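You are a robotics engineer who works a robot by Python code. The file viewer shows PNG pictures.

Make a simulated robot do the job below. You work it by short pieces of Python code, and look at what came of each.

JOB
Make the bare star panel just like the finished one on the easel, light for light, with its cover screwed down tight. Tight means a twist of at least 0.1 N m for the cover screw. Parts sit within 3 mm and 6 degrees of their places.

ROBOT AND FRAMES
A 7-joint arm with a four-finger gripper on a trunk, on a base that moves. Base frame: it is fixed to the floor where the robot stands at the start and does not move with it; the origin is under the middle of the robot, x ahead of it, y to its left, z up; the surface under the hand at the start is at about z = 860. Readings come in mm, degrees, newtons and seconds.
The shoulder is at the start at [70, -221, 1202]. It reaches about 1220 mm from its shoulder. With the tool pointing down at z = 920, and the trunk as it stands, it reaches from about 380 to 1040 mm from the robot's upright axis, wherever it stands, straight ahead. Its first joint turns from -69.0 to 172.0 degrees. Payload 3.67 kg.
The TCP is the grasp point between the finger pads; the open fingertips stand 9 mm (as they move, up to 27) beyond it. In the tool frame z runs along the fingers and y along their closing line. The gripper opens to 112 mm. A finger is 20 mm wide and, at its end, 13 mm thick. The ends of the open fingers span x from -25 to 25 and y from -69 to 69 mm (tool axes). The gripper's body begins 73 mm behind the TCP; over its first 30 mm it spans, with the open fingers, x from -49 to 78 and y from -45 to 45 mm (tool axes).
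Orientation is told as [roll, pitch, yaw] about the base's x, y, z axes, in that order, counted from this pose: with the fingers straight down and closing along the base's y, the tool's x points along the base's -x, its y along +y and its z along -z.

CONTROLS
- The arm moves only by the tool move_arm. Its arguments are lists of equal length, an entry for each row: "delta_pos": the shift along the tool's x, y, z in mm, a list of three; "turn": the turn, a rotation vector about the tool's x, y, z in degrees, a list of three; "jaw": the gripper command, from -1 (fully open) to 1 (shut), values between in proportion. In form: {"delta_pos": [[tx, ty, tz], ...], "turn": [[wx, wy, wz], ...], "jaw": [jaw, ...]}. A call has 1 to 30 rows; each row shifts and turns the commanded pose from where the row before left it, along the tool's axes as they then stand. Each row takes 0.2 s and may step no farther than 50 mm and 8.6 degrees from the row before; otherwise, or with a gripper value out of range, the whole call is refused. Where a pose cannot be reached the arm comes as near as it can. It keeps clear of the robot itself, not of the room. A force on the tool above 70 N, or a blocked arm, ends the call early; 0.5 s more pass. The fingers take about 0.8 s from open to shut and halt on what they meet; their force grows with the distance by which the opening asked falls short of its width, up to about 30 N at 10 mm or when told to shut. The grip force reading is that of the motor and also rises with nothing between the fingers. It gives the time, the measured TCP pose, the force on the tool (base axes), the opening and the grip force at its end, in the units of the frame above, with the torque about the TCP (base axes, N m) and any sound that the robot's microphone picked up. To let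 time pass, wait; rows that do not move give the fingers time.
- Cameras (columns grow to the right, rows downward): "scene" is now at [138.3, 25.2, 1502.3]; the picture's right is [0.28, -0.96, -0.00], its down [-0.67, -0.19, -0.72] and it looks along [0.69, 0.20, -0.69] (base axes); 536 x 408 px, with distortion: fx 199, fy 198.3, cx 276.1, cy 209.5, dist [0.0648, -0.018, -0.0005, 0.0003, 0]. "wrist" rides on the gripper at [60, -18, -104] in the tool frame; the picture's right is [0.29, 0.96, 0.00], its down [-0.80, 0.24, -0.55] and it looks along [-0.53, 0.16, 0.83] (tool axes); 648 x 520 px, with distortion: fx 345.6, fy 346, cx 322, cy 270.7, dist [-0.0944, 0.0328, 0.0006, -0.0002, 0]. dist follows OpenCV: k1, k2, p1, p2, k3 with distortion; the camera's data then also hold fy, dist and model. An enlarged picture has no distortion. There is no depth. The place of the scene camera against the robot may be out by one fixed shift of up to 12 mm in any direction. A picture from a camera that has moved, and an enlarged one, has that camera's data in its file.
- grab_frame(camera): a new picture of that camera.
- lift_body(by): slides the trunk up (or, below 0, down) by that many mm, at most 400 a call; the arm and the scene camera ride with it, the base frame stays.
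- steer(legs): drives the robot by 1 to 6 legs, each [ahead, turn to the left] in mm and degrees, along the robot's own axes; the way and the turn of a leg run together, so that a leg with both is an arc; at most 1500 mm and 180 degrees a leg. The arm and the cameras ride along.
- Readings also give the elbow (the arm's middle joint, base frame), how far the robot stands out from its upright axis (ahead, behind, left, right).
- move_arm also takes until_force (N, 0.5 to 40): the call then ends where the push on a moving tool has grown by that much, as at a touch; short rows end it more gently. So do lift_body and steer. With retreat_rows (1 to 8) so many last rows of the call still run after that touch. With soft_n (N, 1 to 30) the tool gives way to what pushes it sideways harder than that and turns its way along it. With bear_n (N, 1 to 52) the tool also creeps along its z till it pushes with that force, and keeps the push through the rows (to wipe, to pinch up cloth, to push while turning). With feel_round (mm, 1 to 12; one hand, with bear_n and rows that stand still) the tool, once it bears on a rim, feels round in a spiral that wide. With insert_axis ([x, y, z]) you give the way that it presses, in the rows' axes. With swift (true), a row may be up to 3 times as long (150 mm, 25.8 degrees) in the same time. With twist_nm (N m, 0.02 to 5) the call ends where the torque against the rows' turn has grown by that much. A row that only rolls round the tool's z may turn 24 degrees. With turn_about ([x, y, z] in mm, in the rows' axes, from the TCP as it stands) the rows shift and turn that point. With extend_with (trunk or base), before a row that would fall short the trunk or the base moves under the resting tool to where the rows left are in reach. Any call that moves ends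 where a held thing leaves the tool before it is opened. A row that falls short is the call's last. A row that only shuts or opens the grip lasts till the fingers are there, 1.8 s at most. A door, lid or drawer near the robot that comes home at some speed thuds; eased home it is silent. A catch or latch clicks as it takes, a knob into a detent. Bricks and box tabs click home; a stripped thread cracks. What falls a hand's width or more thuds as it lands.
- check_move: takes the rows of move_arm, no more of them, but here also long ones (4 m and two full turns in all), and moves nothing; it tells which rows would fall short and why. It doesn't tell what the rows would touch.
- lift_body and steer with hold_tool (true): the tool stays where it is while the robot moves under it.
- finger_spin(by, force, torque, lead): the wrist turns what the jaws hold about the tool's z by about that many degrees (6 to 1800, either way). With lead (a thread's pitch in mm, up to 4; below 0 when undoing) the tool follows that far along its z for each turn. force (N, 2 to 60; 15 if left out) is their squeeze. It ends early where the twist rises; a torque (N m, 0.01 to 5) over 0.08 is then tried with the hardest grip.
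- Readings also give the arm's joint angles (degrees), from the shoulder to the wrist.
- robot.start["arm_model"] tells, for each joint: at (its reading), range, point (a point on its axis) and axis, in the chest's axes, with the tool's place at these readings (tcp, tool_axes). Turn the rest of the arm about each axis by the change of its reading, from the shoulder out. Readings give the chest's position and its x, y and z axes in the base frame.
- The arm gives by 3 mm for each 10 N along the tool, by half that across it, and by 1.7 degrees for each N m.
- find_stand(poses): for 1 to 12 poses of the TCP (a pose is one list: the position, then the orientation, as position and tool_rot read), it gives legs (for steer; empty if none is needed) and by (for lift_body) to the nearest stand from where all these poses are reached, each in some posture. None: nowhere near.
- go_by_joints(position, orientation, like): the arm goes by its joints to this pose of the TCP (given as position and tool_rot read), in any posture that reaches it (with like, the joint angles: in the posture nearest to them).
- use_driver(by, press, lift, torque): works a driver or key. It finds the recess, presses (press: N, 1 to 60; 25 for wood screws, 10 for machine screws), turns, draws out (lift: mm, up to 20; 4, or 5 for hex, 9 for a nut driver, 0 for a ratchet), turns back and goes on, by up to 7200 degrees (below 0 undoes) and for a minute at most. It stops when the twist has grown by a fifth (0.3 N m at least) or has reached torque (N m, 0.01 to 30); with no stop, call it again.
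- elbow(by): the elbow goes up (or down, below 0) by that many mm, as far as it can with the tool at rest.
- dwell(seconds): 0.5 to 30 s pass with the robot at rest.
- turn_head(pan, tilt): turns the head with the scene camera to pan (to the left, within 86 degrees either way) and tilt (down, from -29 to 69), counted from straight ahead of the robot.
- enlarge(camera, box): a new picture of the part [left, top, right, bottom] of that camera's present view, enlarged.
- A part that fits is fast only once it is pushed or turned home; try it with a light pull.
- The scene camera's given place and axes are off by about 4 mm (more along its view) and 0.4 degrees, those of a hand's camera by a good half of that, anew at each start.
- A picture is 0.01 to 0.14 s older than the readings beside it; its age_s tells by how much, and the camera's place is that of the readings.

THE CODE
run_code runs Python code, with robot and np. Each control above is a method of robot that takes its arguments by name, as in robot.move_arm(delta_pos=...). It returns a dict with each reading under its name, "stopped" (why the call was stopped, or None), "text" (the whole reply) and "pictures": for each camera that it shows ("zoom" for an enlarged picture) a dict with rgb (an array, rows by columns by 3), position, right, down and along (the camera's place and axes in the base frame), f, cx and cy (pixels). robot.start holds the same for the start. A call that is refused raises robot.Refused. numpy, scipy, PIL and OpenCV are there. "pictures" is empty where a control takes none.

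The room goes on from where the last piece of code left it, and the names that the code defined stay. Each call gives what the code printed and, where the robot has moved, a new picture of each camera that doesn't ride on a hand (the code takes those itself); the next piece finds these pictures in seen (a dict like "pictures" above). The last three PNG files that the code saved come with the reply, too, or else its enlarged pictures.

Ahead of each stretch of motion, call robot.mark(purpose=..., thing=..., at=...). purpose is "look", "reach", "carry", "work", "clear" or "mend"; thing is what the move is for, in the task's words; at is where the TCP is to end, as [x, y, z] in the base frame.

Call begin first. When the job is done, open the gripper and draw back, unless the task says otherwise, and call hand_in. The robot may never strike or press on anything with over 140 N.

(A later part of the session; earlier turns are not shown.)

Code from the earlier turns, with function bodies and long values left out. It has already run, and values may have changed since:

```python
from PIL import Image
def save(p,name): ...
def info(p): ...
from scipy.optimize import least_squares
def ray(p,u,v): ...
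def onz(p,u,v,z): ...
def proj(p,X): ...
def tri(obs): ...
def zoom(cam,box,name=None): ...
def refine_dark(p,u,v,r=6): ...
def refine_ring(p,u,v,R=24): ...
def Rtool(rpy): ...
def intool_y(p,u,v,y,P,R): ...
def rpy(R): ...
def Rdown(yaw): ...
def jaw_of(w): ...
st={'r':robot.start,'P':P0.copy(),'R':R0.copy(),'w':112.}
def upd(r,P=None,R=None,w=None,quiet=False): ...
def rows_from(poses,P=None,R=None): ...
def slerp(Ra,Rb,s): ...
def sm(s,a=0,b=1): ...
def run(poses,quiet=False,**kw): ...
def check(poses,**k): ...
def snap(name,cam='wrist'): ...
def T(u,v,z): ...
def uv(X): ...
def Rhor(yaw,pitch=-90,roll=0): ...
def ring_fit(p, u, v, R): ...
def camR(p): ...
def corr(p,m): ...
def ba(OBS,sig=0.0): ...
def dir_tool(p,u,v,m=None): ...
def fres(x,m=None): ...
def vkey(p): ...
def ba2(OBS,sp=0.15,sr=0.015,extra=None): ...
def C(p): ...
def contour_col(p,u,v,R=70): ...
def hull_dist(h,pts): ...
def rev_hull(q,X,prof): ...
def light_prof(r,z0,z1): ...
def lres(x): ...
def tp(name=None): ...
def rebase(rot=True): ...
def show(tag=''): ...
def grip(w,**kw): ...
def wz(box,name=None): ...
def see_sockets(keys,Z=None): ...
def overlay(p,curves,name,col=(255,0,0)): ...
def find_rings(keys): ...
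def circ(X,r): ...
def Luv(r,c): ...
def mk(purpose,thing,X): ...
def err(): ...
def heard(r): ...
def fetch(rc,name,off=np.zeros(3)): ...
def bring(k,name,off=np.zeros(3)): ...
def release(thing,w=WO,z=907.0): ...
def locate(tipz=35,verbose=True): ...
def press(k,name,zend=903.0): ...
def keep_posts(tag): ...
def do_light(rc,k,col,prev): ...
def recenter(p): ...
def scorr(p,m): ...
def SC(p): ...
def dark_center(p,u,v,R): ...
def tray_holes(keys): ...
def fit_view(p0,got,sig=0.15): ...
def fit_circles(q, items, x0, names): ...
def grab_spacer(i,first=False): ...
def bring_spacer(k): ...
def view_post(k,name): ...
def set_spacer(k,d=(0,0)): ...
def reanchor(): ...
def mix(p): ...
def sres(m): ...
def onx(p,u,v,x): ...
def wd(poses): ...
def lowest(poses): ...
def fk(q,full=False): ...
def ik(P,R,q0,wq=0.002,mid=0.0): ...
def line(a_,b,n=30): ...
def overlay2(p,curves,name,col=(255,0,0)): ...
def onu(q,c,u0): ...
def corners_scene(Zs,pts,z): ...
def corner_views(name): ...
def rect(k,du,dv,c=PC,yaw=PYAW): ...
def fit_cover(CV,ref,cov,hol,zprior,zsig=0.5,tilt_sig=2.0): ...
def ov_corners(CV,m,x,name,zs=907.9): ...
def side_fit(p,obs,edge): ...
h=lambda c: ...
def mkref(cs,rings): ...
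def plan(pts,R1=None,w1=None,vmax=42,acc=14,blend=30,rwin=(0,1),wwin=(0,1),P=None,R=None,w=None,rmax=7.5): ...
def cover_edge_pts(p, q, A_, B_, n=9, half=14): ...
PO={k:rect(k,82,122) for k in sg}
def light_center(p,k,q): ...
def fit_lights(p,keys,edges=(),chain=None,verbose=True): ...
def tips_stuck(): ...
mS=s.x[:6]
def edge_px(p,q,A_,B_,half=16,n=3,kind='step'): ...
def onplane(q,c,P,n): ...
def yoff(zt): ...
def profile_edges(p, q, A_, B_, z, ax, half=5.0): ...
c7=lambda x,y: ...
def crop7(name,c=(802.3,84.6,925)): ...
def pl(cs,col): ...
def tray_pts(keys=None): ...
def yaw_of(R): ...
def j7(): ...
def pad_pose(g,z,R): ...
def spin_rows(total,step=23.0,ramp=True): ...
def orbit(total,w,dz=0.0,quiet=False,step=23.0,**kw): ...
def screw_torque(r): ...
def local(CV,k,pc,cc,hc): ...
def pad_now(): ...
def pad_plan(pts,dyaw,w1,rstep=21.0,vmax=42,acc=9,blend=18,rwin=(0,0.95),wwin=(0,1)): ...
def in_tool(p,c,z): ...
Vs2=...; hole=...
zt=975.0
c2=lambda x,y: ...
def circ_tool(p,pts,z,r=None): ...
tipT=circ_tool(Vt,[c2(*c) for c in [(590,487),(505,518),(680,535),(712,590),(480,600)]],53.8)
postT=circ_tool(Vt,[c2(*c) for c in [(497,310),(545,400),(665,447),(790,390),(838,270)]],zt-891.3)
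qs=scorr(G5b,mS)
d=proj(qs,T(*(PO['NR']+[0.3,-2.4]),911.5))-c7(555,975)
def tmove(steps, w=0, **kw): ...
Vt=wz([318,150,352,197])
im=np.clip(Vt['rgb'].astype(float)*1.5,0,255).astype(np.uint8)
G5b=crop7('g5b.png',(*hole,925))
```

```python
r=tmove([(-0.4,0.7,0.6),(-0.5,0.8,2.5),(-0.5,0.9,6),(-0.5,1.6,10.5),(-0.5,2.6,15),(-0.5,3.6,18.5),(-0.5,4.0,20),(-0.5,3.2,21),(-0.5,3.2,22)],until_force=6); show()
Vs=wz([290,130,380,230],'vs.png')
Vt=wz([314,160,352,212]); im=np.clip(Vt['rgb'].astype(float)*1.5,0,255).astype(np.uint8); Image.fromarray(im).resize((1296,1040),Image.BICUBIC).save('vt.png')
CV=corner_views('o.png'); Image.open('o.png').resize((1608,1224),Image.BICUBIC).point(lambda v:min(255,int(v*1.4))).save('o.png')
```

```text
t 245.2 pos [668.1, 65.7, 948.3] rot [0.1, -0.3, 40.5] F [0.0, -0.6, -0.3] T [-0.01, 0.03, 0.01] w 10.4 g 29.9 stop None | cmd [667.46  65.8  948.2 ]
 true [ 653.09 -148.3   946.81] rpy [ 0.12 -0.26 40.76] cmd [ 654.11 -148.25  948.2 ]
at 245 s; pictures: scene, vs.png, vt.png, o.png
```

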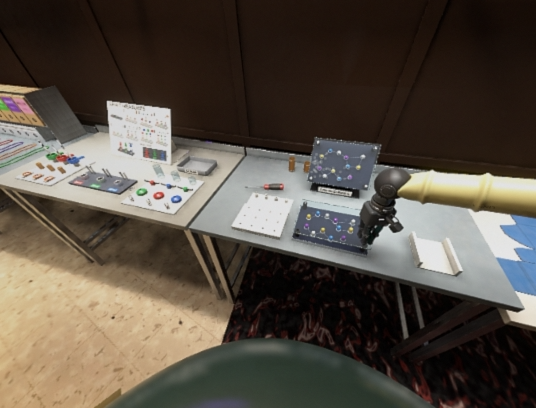

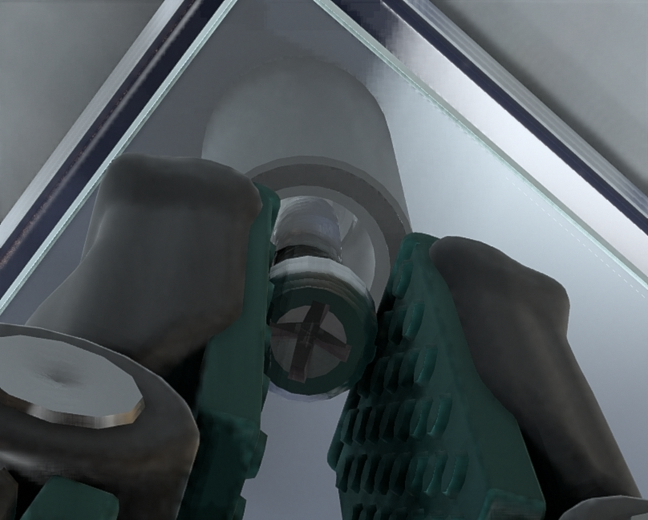

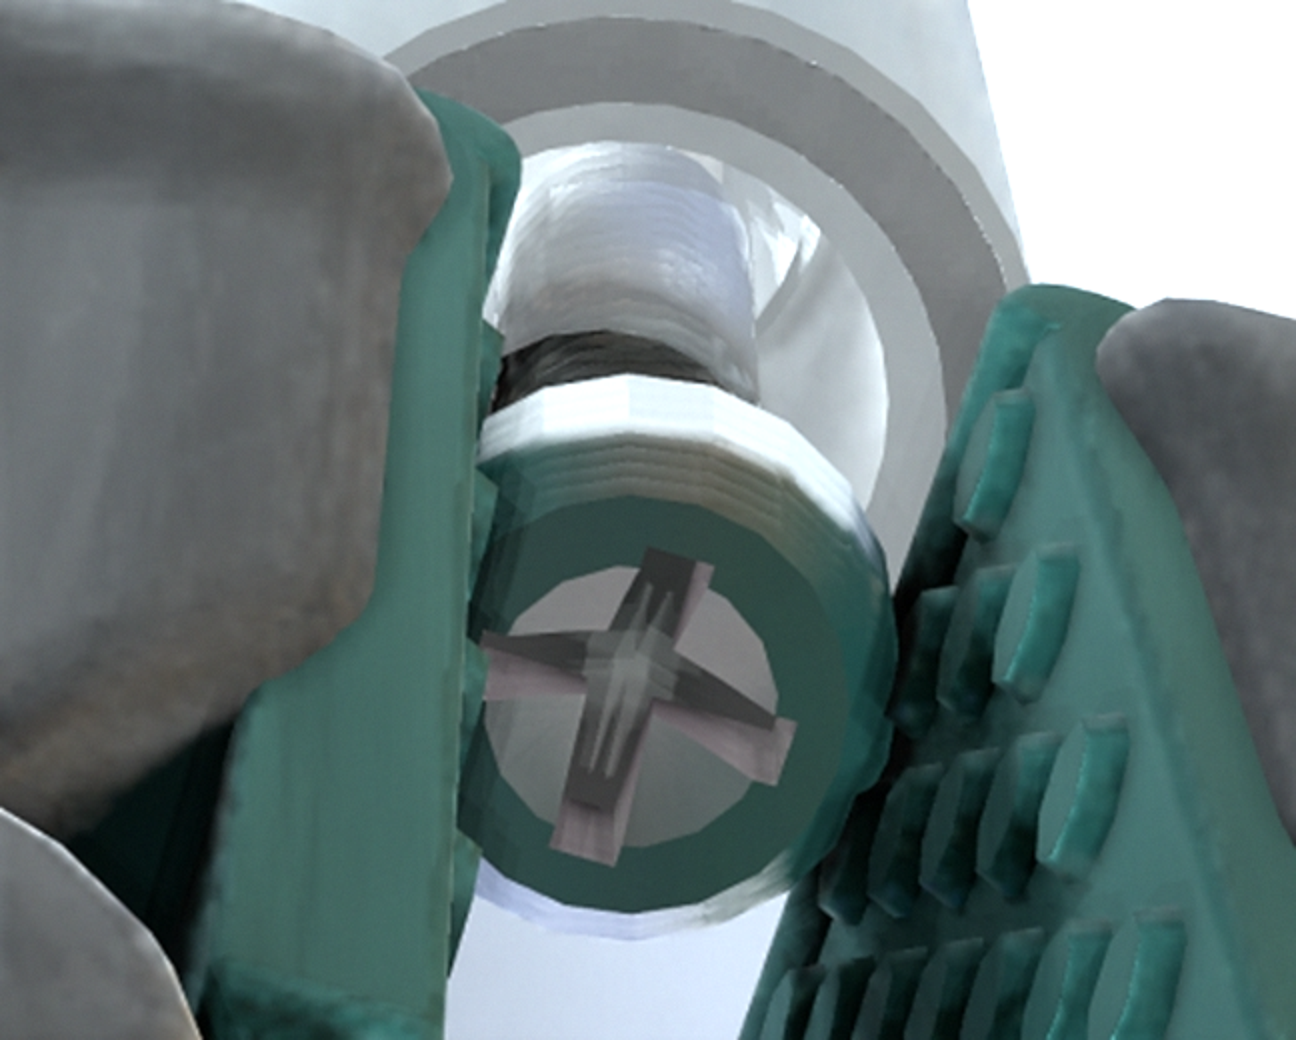

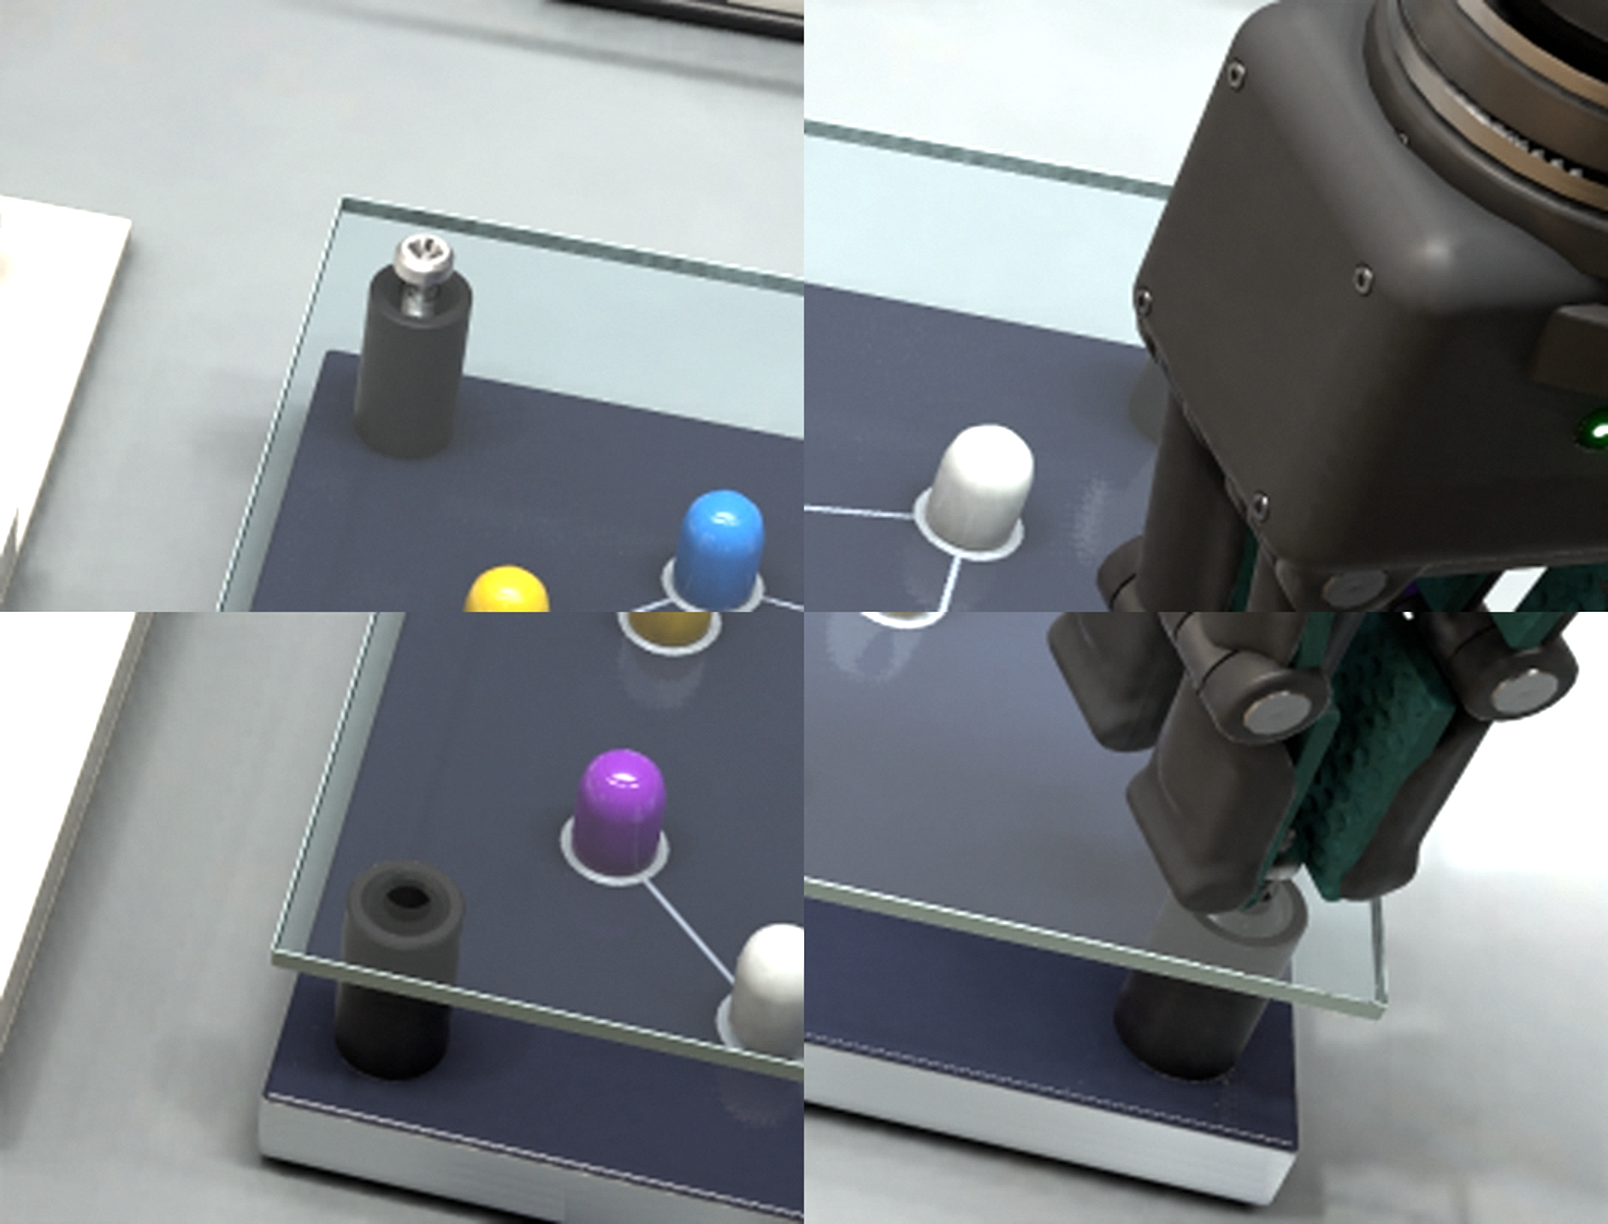

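```python
OFFX=15.5
mk('work','cover screw',st['P']-[0,0,4])
r=tmove([(0,0,1.5),(0,0,2.9)])
r=orbit(285,0,dz=0.8,swift=True,twist_nm=0.15); print(r['joint angles'],heard(r),'screw torque',screw_torque(r))
Vs=wz([290,130,380,230],'vs.png'); show()
```

```text
t 245.9 pos [667.9, 64.7, 944.9] rot [0.1, -0.3, 40.5] F [-0.9, 0.4, -0.2] T [0.02, 0.01, -0.01] w 10.4 g 29.6 stop None | cmd [667.46  65.8  945.3 ]
t 249.1 pos [649.0, 69.2, 943.4] rot [-0.1, -0.4, 115.0] F [-1.5, 3.4, -2.9] T [0.09, 0.09, 0.01] w 10.4 g 29.4 stop None | cmd [649.01  69.75 944.5 ]
[111.2, 42.5, 59.2, 118.5, 96.6, 68.4, 153.7] [] screw torque 0.008799702905973582
 true [ 637.37 -138.4   942.15] rpy [ -0.03  -0.43 115.13] cmd [ 637.85 -138.67  944.5 ]
at 249 s; pictures: scene, vs.png
```

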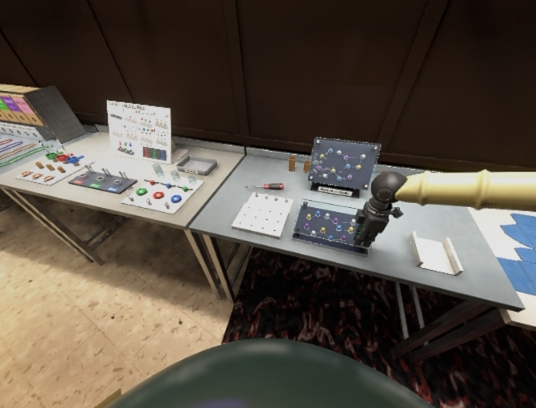

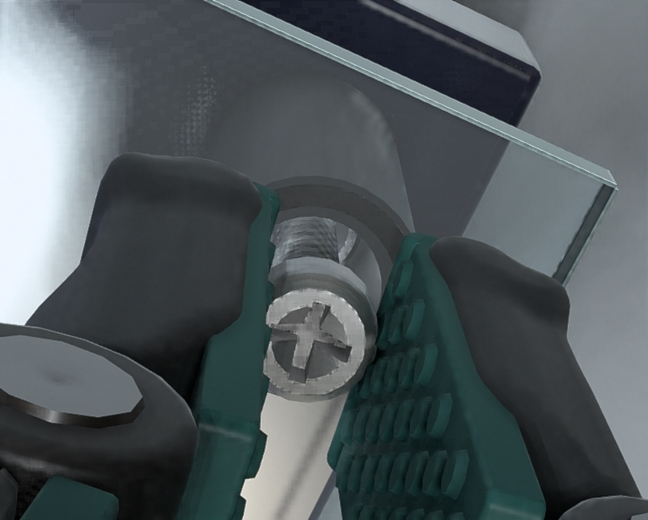

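```python
def cycle(deg=285,tw=0.16):
    r=grip(19,quiet=True)
    r=orbit(-deg,19,swift=True,quiet=True); print(' back: F',r['wrist_force'],'z',r['position'][2],'j7',r['joint angles'][6],r['stopped'])
    if r['stopped']: return r
    up=max(0,(r['wrist_force'][2]-0.8))*0.42; up=up+0.5 if up>0.25 else 0
    p=wz([290,130,380,230]); st['Vopen']=p
    r=run([(st['P']+[0,0,up],st['R'],0)],quiet=True); print(' grip: w',r['gripper_width'],'F',r['wrist_force'],'up',round(up,1))
    if not 9<r['gripper_width']<12: r['stopped']='grip'; return r
    st['Va']=wz([290,130,380,230])
    r=orbit(deg,0,swift=True,twist_nm=tw,quiet=True); st['Vb']=wz([290,130,380,230])
    print(' turn: yaw',r['tool_rot'][2],'z',r['position'][2],'F',r['wrist_force'],'T',r['torque'],'screw torque',round(screw_torque(r),3),'w',r['gripper_width'],heard(r),r['stopped'])
    return r
def pair(name): Image.fromarray(np.hstack([st[k]['rgb'][120:480,170:470] for k in ('Vopen','Va','Vb')])).save(name)
r=cycle(); pair('c1.png')
if not r['stopped']: r=cycle(); pair('c2.png')
```

```text
back: F [0.1, 0.0, 0.3] z 943.1 j7 -133.6 None
 grip: w 11.0 F [-1.8, -0.1, 0.7] up 0
 turn: yaw 115.4 z 942.7 F [-1.5, 1.6, 0.7] T [0.05, 0.03, -0.01] screw torque 0.0 w 11.0 [] None
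 back: F [-0.7, -0.9, 0.0] z 943.0 j7 -133.5 None
 grip: w 10.4 F [0.0, -0.4, 1.7] up 0
 turn: yaw 115.5 z 942.8 F [-1.4, -0.7, 1.1] T [0.07, -0.01, -0.04] screw torque -0.016 w 10.4 [] None
at 265 s; pictures: scene, c1.png, c2.png
```

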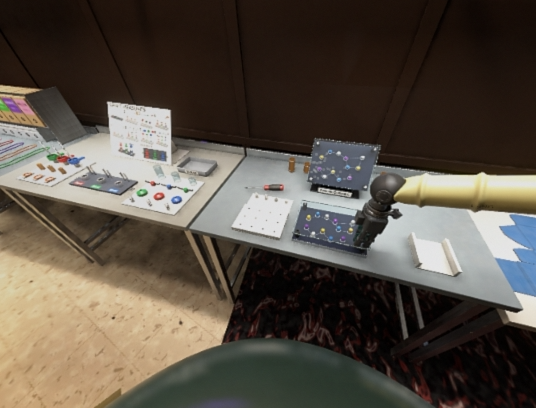

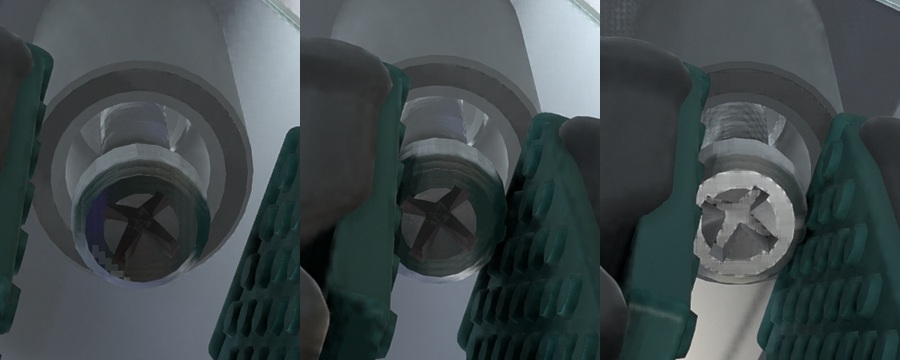

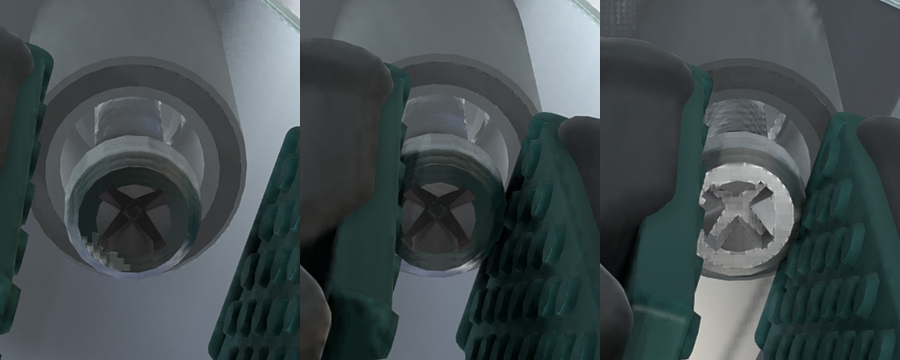

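```python
for i in range(2):
    r=cycle(); pair('c%d.png'%(i+1))
    if r['stopped'] or abs(screw_torque(r))>0.06: break
```

```text
back: F [-0.6, -0.6, 0.3] z 942.9 j7 -133.7 None
 grip: w 10.7 F [-0.3, -0.2, 1.2] up 0
 turn: yaw 115.3 z 943.3 F [-3.2, 1.0, -0.6] T [0.02, 0.14, 0.0] screw torque 0.038 w 10.7 [] None
 back: F [-0.7, 0.2, -0.6] z 944.0 j7 -133.8 None
 grip: w 10.9 F [0.6, -1.3, 0.4] up 0
 turn: yaw 115.2 z 942.5 F [0.9, -3.1, 0.3] T [-0.03, 0.02, 0.03] screw torque 0.038 w 10.9 [] None
at 281 s; pictures: scene, c1.png, c2.png
```

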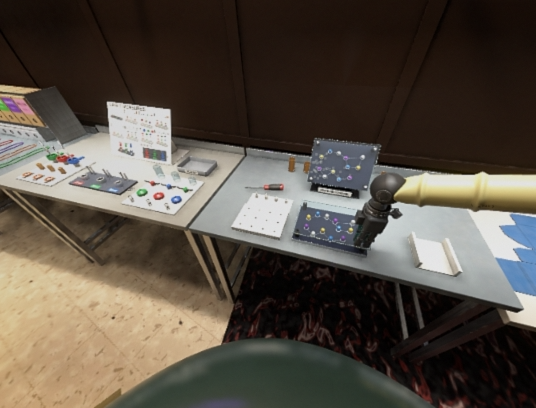

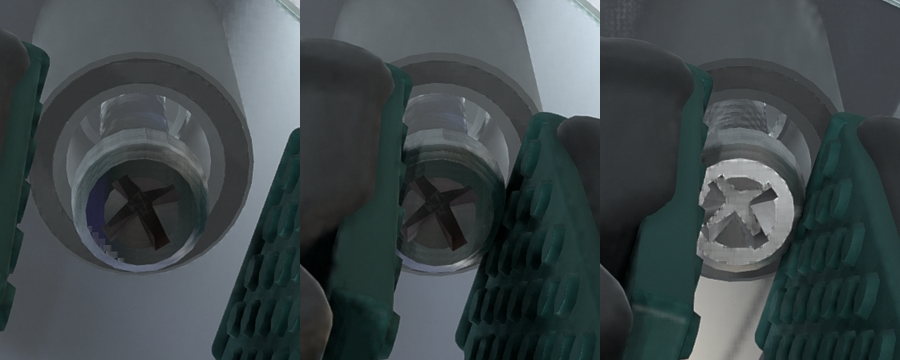

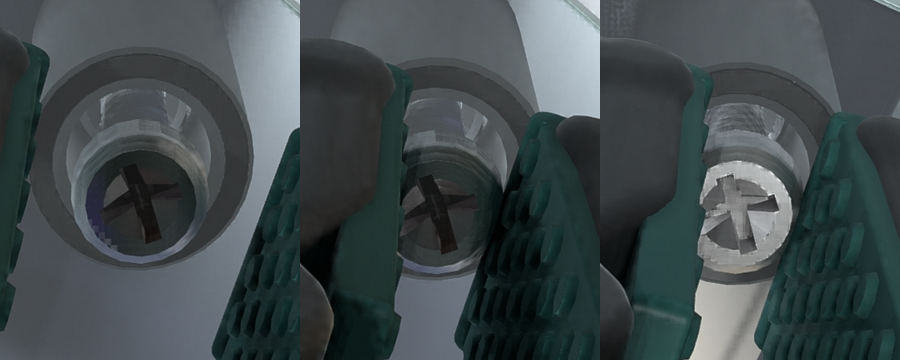

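```python
r=cycle(); pair('c1.png')
G5b=crop7('g5b.png',(*PO['NR'],925))
```

```text
back: F [0.2, -0.4, 0.4] z 942.8 j7 -133.4 None
 grip: w 0.2 F [-0.3, -2.2, 3.2] up 0
at 286 s; pictures: scene, c1.png, g5b.png
```

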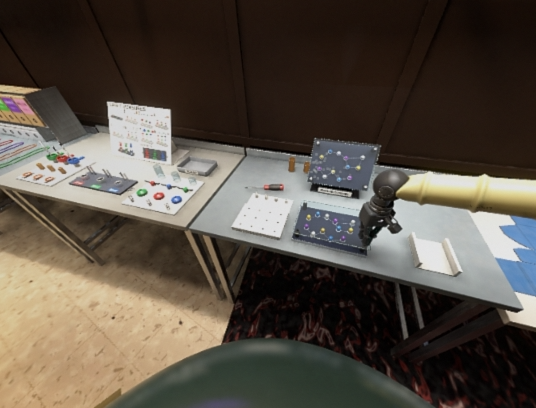

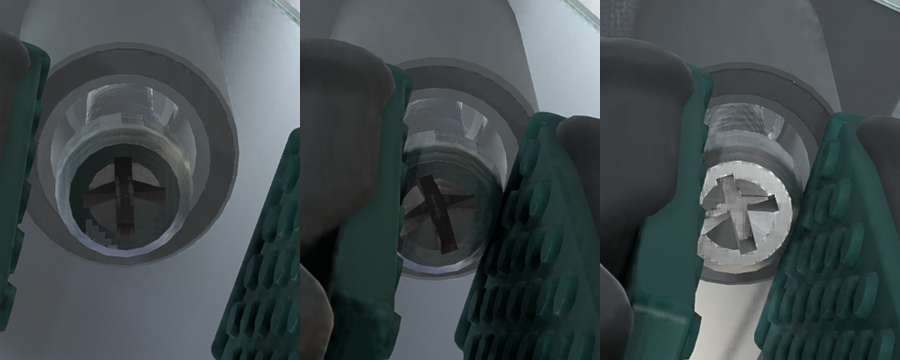

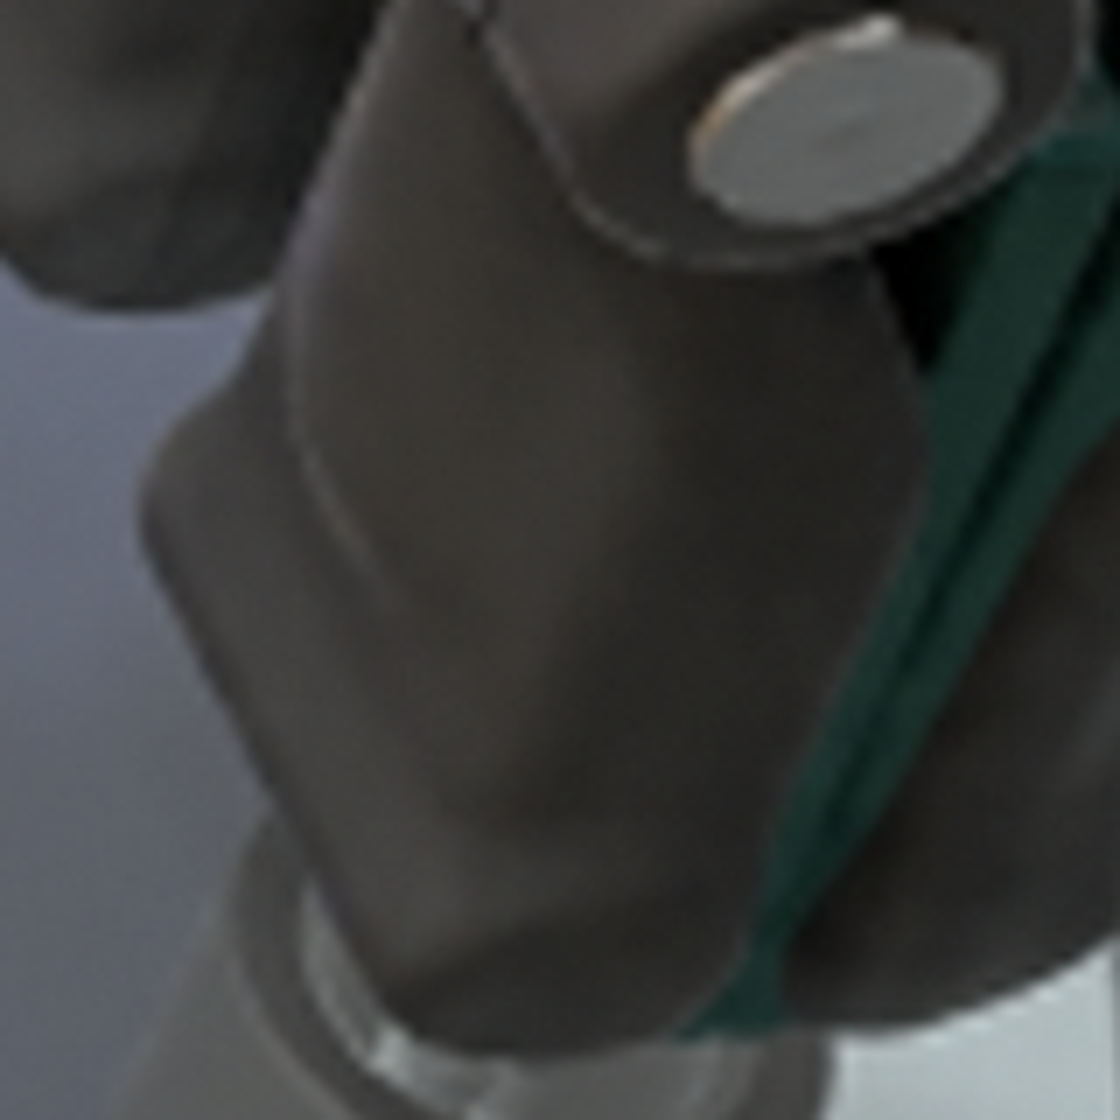

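```python
p=st['Vopen']; Image.fromarray(np.clip(p['rgb'][140:420,170:450].astype(float)*1.7,0,255).astype(np.uint8)).resize((1120,1120),Image.BICUBIC).save('vo.png')
tp('w30')
```

```text
at 286 s; pictures: vo.png, w30.png
```

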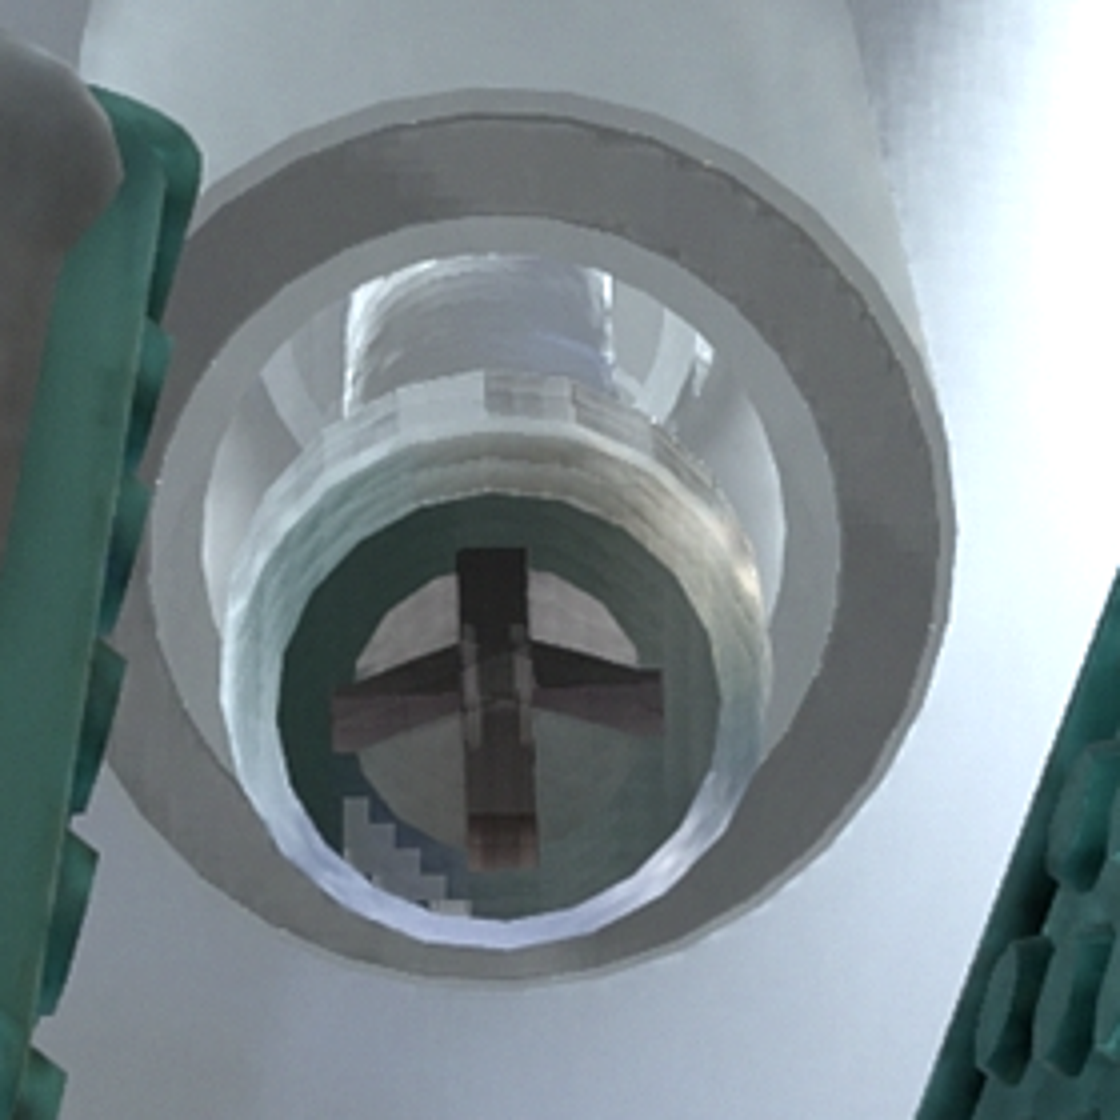

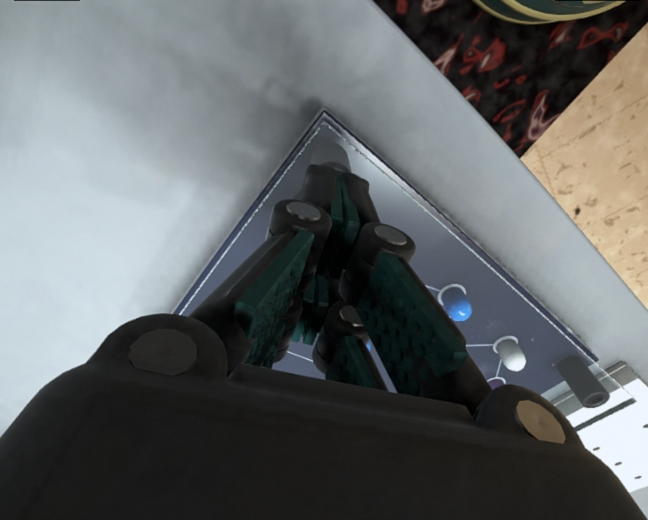

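```python
import inspect
mk('work','cover screw',st['P']+[0,0,-2.5])
r=grip(19); print(r['text'])
p=wz([270,110,400,240],'a.png')
print(uv(pad_now()), st['P'])
```

```text
t 286.4 pos [667.0, 64.0, 942.8] rot [0.1, -0.2, 40.6] F [-0.4, 0.4, -0.8] T [-0.02, -0.04, 0.03] w 18.6 g 0.1 stop None | cmd [667.46  65.8  944.5 ]
time_s: 286.4
position: [667.0, 64.0, 942.8]
tool_rot: [0.1, -0.2, 40.6]
wrist_force: [-0.4, 0.4, -0.8]
mean force: [-0.08, -0.12, 1.26]
torque: [-0.02, -0.04, 0.03]
gripper_width: 18.6
grasp_force: 0.1
joint angles: [105.1, 44.7, 66.1, 116.4, 93.8, 73.3, -133.4]
elbow: [609.9, -396.1, 1298.6]
joints allow a turn about the tool's z of: [350.0, -30.0]
trunk travel left (down, up): [-655.0, 185.0]
robot x, y, heading: [2.1, -1.9, 18.2]
stands out: [711.0, 280.0, 300.0, 654.0]
chest position: [0.1, 1.0, 1210.8]
chest axes: [[0.95, 0.3124, -0.0001], [-0.3124, 0.95, 0.0002], [0.0002, -0.0002, 1.0]]
head pan, tilt: [16.1, 43.9]
[ 639.74 -154.06  944.5 ] [667.46  65.8  944.5 ]
at 286 s; pictures: scene, a.png
```

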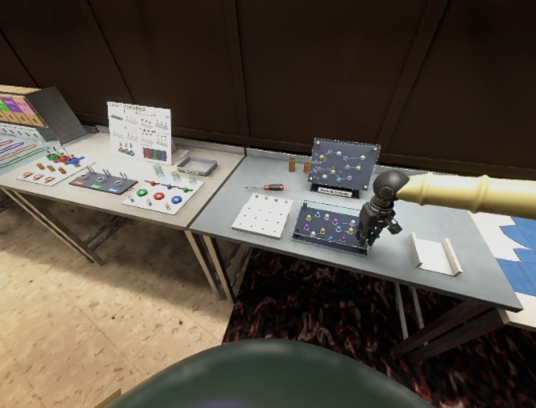

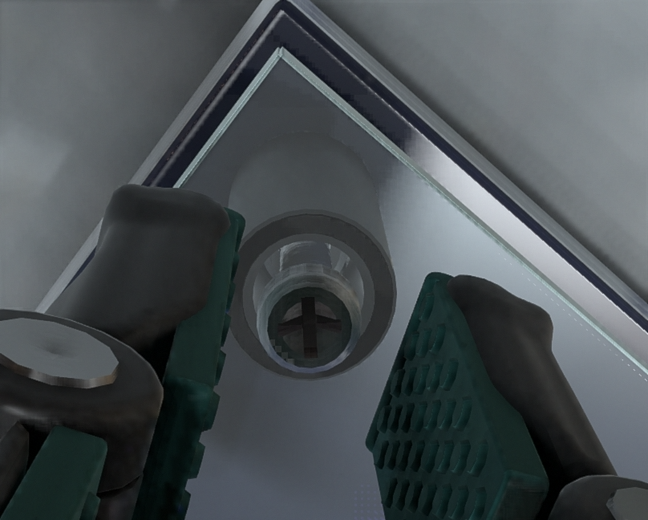

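```python
for z in (27,28,29,30,31):
    print(z,circ_tool(p,[(257,322),(362,316),(308,372),(272,357),(347,352)],z))
r=tmove([[0,0,1.2],[0,0,2.2],[0,0,2.2],[0,0,2.2],[0,0,2.2]],w=19); print(r['mean force'])
p=wz([270,110,400,240],'a.png')
```

```text
27 [16.36 -0.4   5.41]
28 [16.02 -0.27  5.45]
29 [15.68 -0.13  5.49]
30 [15.33  0.    5.53]
31 [14.99  0.14  5.57]
t 287.5 pos [668.0, 64.3, 942.7] rot [0.0, -0.2, 40.6] F [-0.2, 0.9, 2.6] T [-0.02, 0.03, -0.02] w 18.6 g 0.1 stop None | cmd [667.46  65.8  942.3 ]
[-0.04, 0.65, 2.75]
at 288 s; pictures: scene, a.png
```

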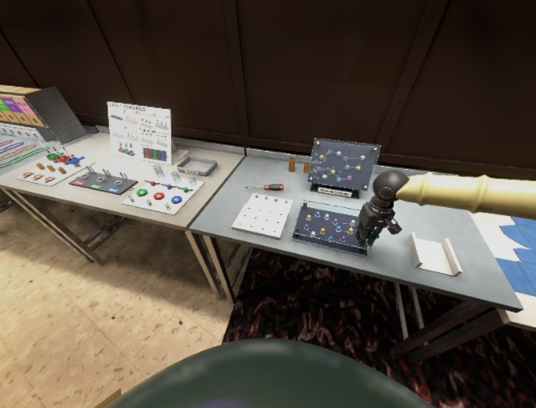

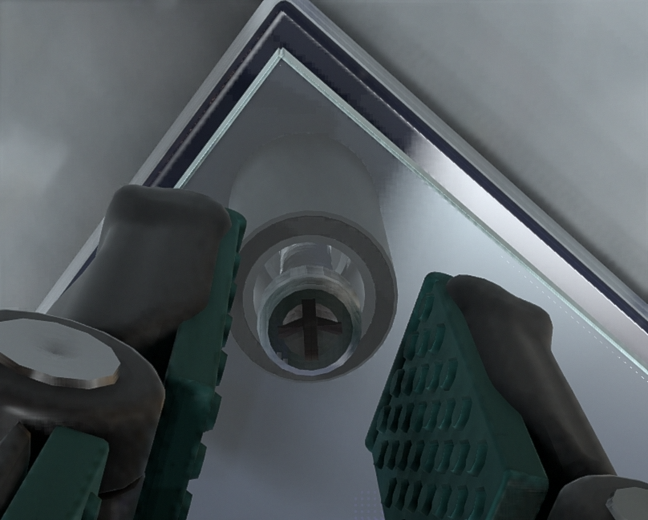

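```python
for nm,c in (('L tip',(240,215)),('R tip',(432,273)),('R inner',(367,445))):
    for z in (24,26,27,28,30): print(nm,z,in_tool(p,c,z).round(2))
q=wz([308,155,358,205],'b.png')
Image.fromarray(np.clip(q['rgb'].astype(float)*1.9,0,255).astype(np.uint8)).resize((q['rgb'].shape[1]*2,q['rgb'].shape[0]*2),Image.BICUBIC).save('b.png')
pair('c.png')
crop7('d.png',(640,-155,925))
print(q['rgb'].shape)
```

```text
L tip 24 [ 25.67 -10.43  24.  ]
L tip 26 [ 25.1  -10.31  26.  ]
L tip 27 [ 24.82 -10.25  27.  ]
L tip 28 [ 24.54 -10.19  28.  ]
L tip 30 [ 23.98 -10.06  30.  ]
R tip 24 [25.68  9.36 24.  ]
R tip 26 [25.12  9.79 26.  ]
R tip 27 [24.84 10.   27.  ]
R tip 28 [24.56 10.21 28.  ]
R tip 30 [24.   10.64 30.  ]
R inner 24 [ 6.17  9.29 24.  ]
R inner 26 [ 5.31  9.72 26.  ]
R inner 27 [ 4.87  9.93 27.  ]
R inner 28 [ 4.44 10.14 28.  ]
R inner 30 [ 3.58 10.57 30.  ]
(520, 648, 3)
at 288 s; pictures: b.png, c.png, d.png
```

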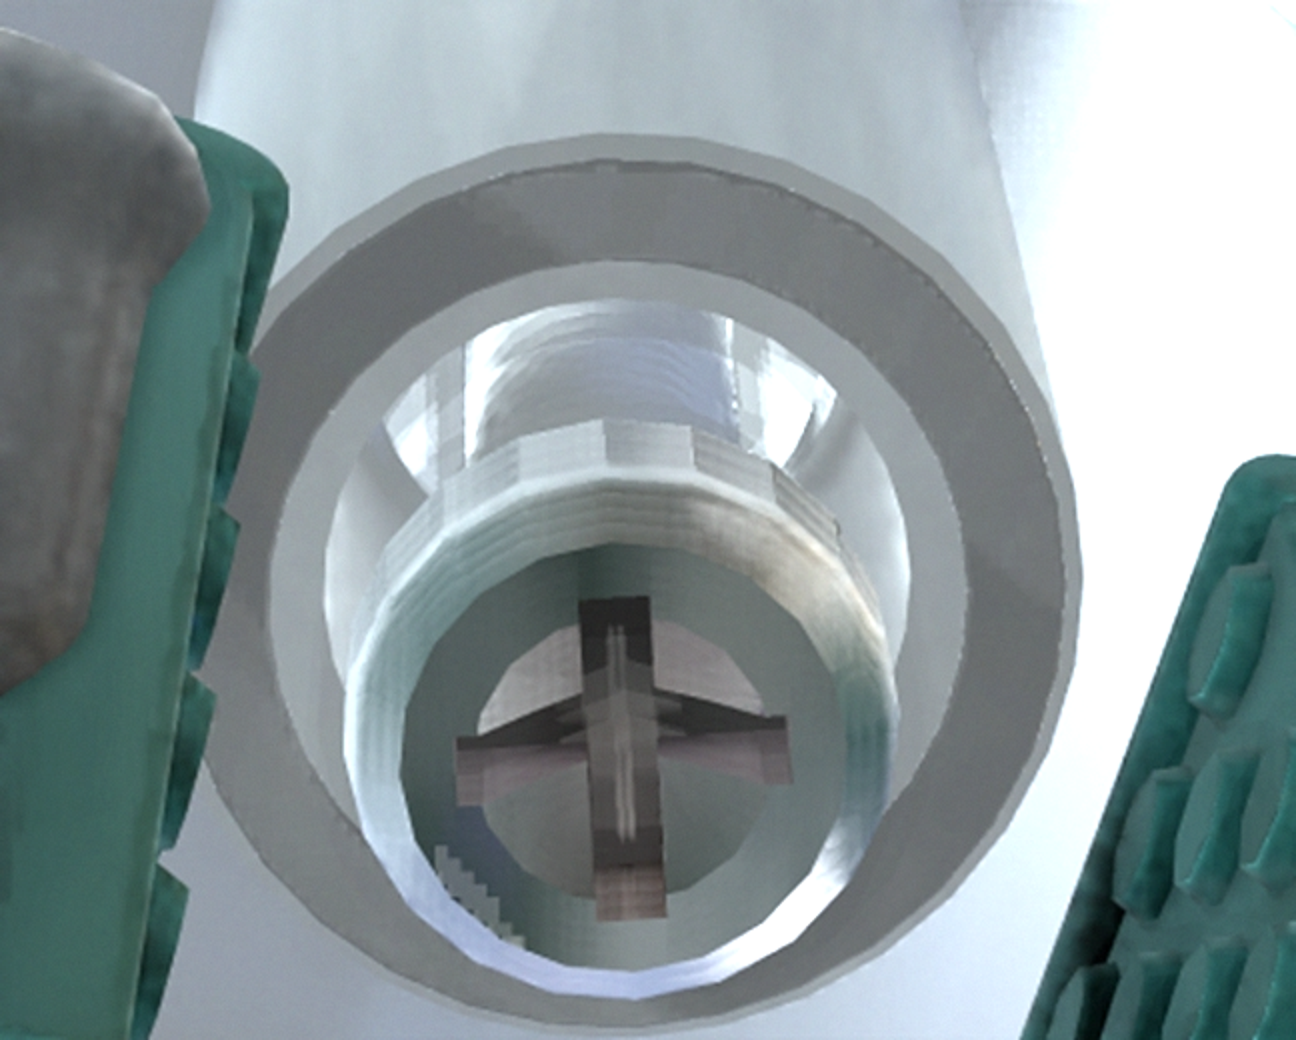

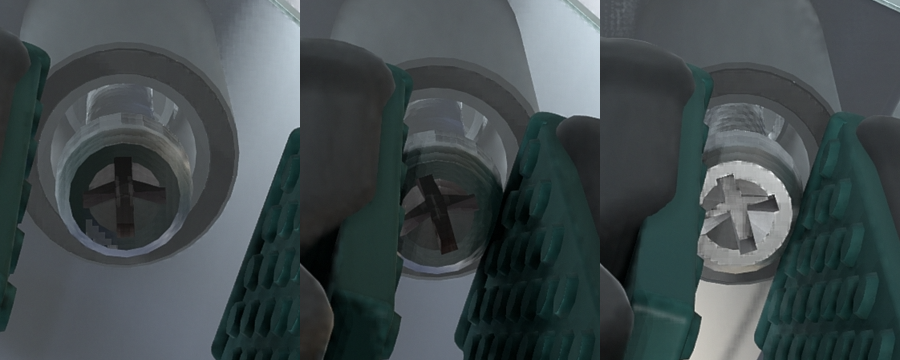

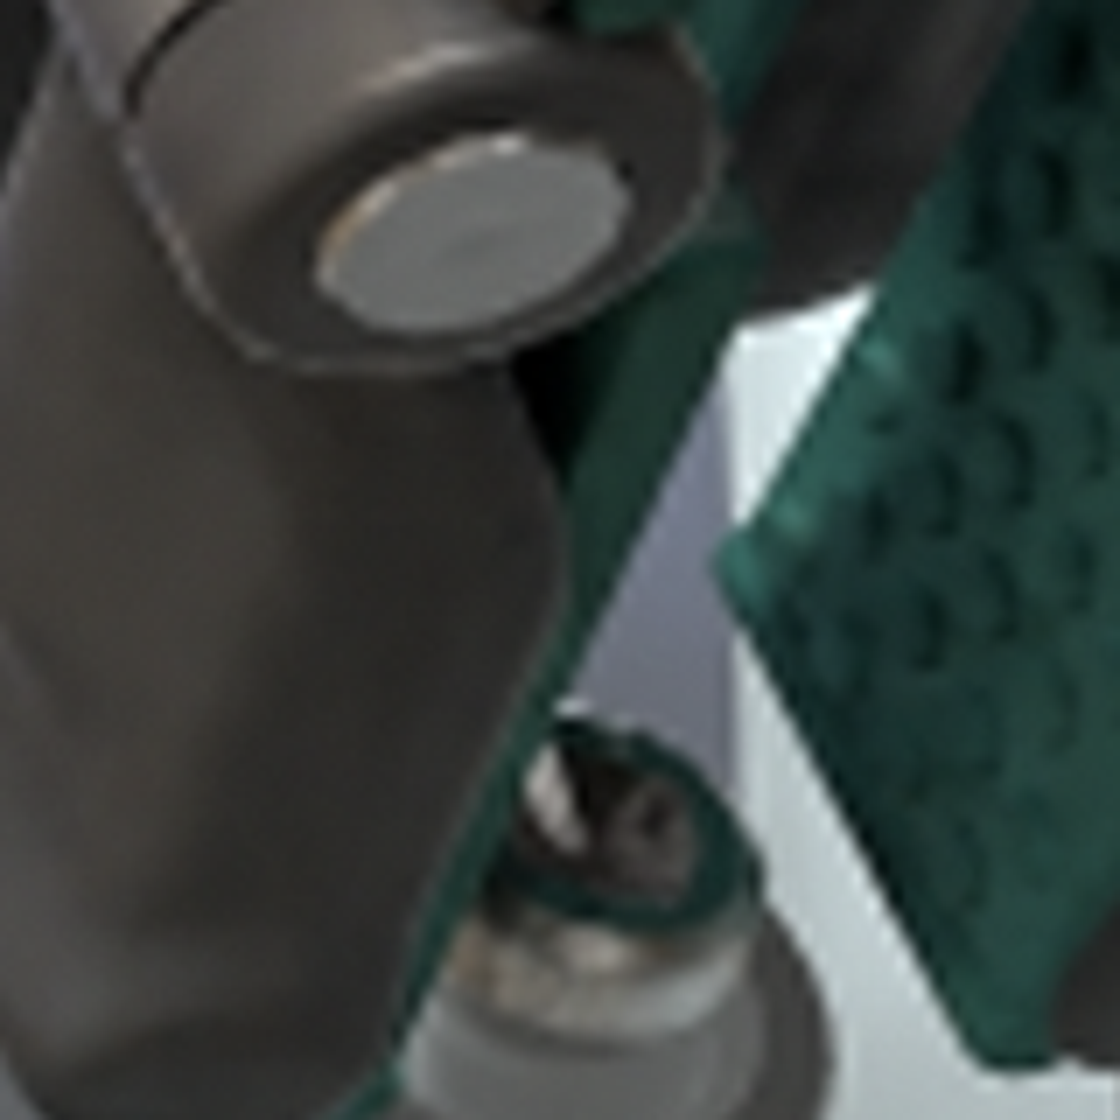

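```python
ps=crop7('d.png',(640,-155,921))
P,Rt=tp()
def to7(px): return ((px[0]-180+.5)*7-.5,(px[1]-140+.5)*7-.5)
S=SC(ps)
for nm,X in (('R x25',(24.8,10,27)),('R x5',(4.9,10,27)),('L x25',(24.8,-10.2,27)),('L x5',(4.9,-10.2,27))):
    print(nm,np.round(to7(proj(S,P+Rt@np.array(X))),0))
for z in (21,22,23,24,25,26,27,28):
    X=in_tool(q,c2(623,757),z); print(z,X.round(2),np.round(to7(proj(S,P+Rt@X)),0))
print('spacer r at z', [(z,circ_tool(q,[c2(1082,580),c2(640,133),c2(620,1030),c2(930,905),c2(315,915),c2(950,255),c2(330,260)],z).round(2)) for z in (30,31,32,33,34)])
print('head r', [(z,circ_tool(q,[c2(345,740),c2(900,730),c2(620,1000),c2(440,935),c2(800,937),c2(620,478)],z).round(2)) for z in (24,25,26,27)])
```

```text
R x25 [ 369. 1031.]
R x5 [115. 526.]
L x25 [979. 978.]
L x5 [714. 475.]
21 [17.71 -0.84 21.  ] [661. 708.]
22 [17.36 -0.71 22.  ] [642. 718.]
23 [17.01 -0.57 23.  ] [624. 728.]
24 [16.66 -0.43 24.  ] [606. 739.]
25 [16.31 -0.29 25.  ] [587. 749.]
26 [15.96 -0.15 26.  ] [569. 759.]
27 [15.61 -0.02 27.  ] [550. 769.]
28 [15.26  0.12 28.  ] [532. 780.]
spacer r at z [(30, array([17.74, -0.52,  9.12])), (31, array([17.41, -0.39,  9.19])), (32, array([17.08, -0.25,  9.26])), (33, array([16.75, -0.12,  9.32])), (34, array([16.43,  0.01,  9.39]))]
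head r [(24, array([16.91, -0.51,  5.3 ])), (25, array([16.57, -0.37,  5.34])), (26, array([16.22, -0.23,  5.38])), (27, array([15.87, -0.1 ,  5.42]))]
at 288 s; pictures: d.png
```

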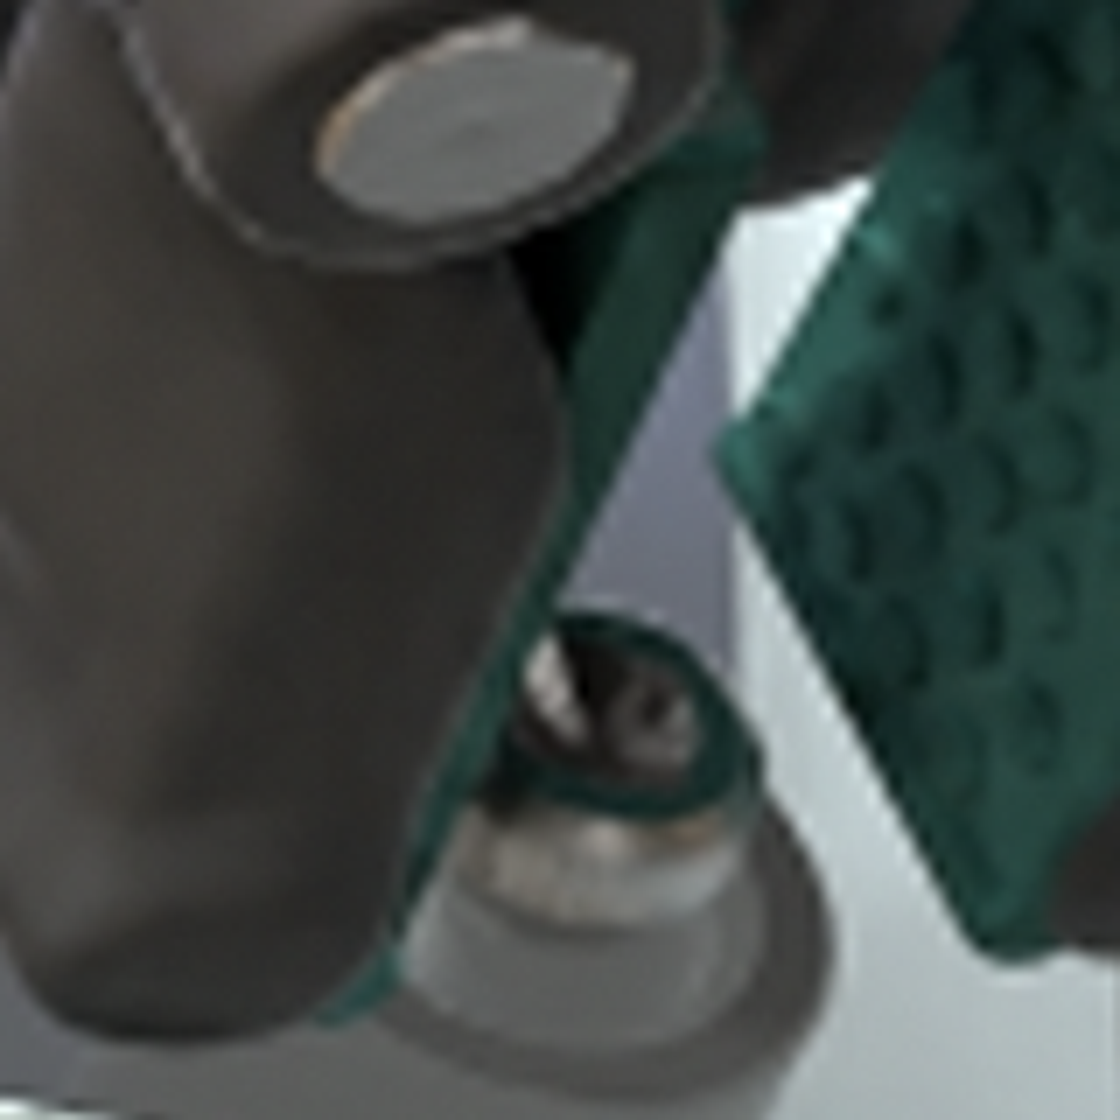

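```python
OFFX=16.6
r=run([(st['P'],st['R'],w_) for w_ in (15,11,7.5,4,4,4)]); print(r.get('mean force'))
p=wz([290,130,380,230],'a.png'); st['Va']=p
ps=crop7('d.png',(640,-155,921))
```

```text
t 289.5 pos [668.3, 65.7, 942.5] rot [0.0, -0.1, 40.4] F [1.0, -1.5, 4.6] T [-0.02, 0.03, -0.01] w 10.3 g 17.4 stop None | cmd [667.46  65.8  942.3 ]
[-0.02, -0.73, 3.13]
at 290 s; pictures: scene, a.png, d.png
```

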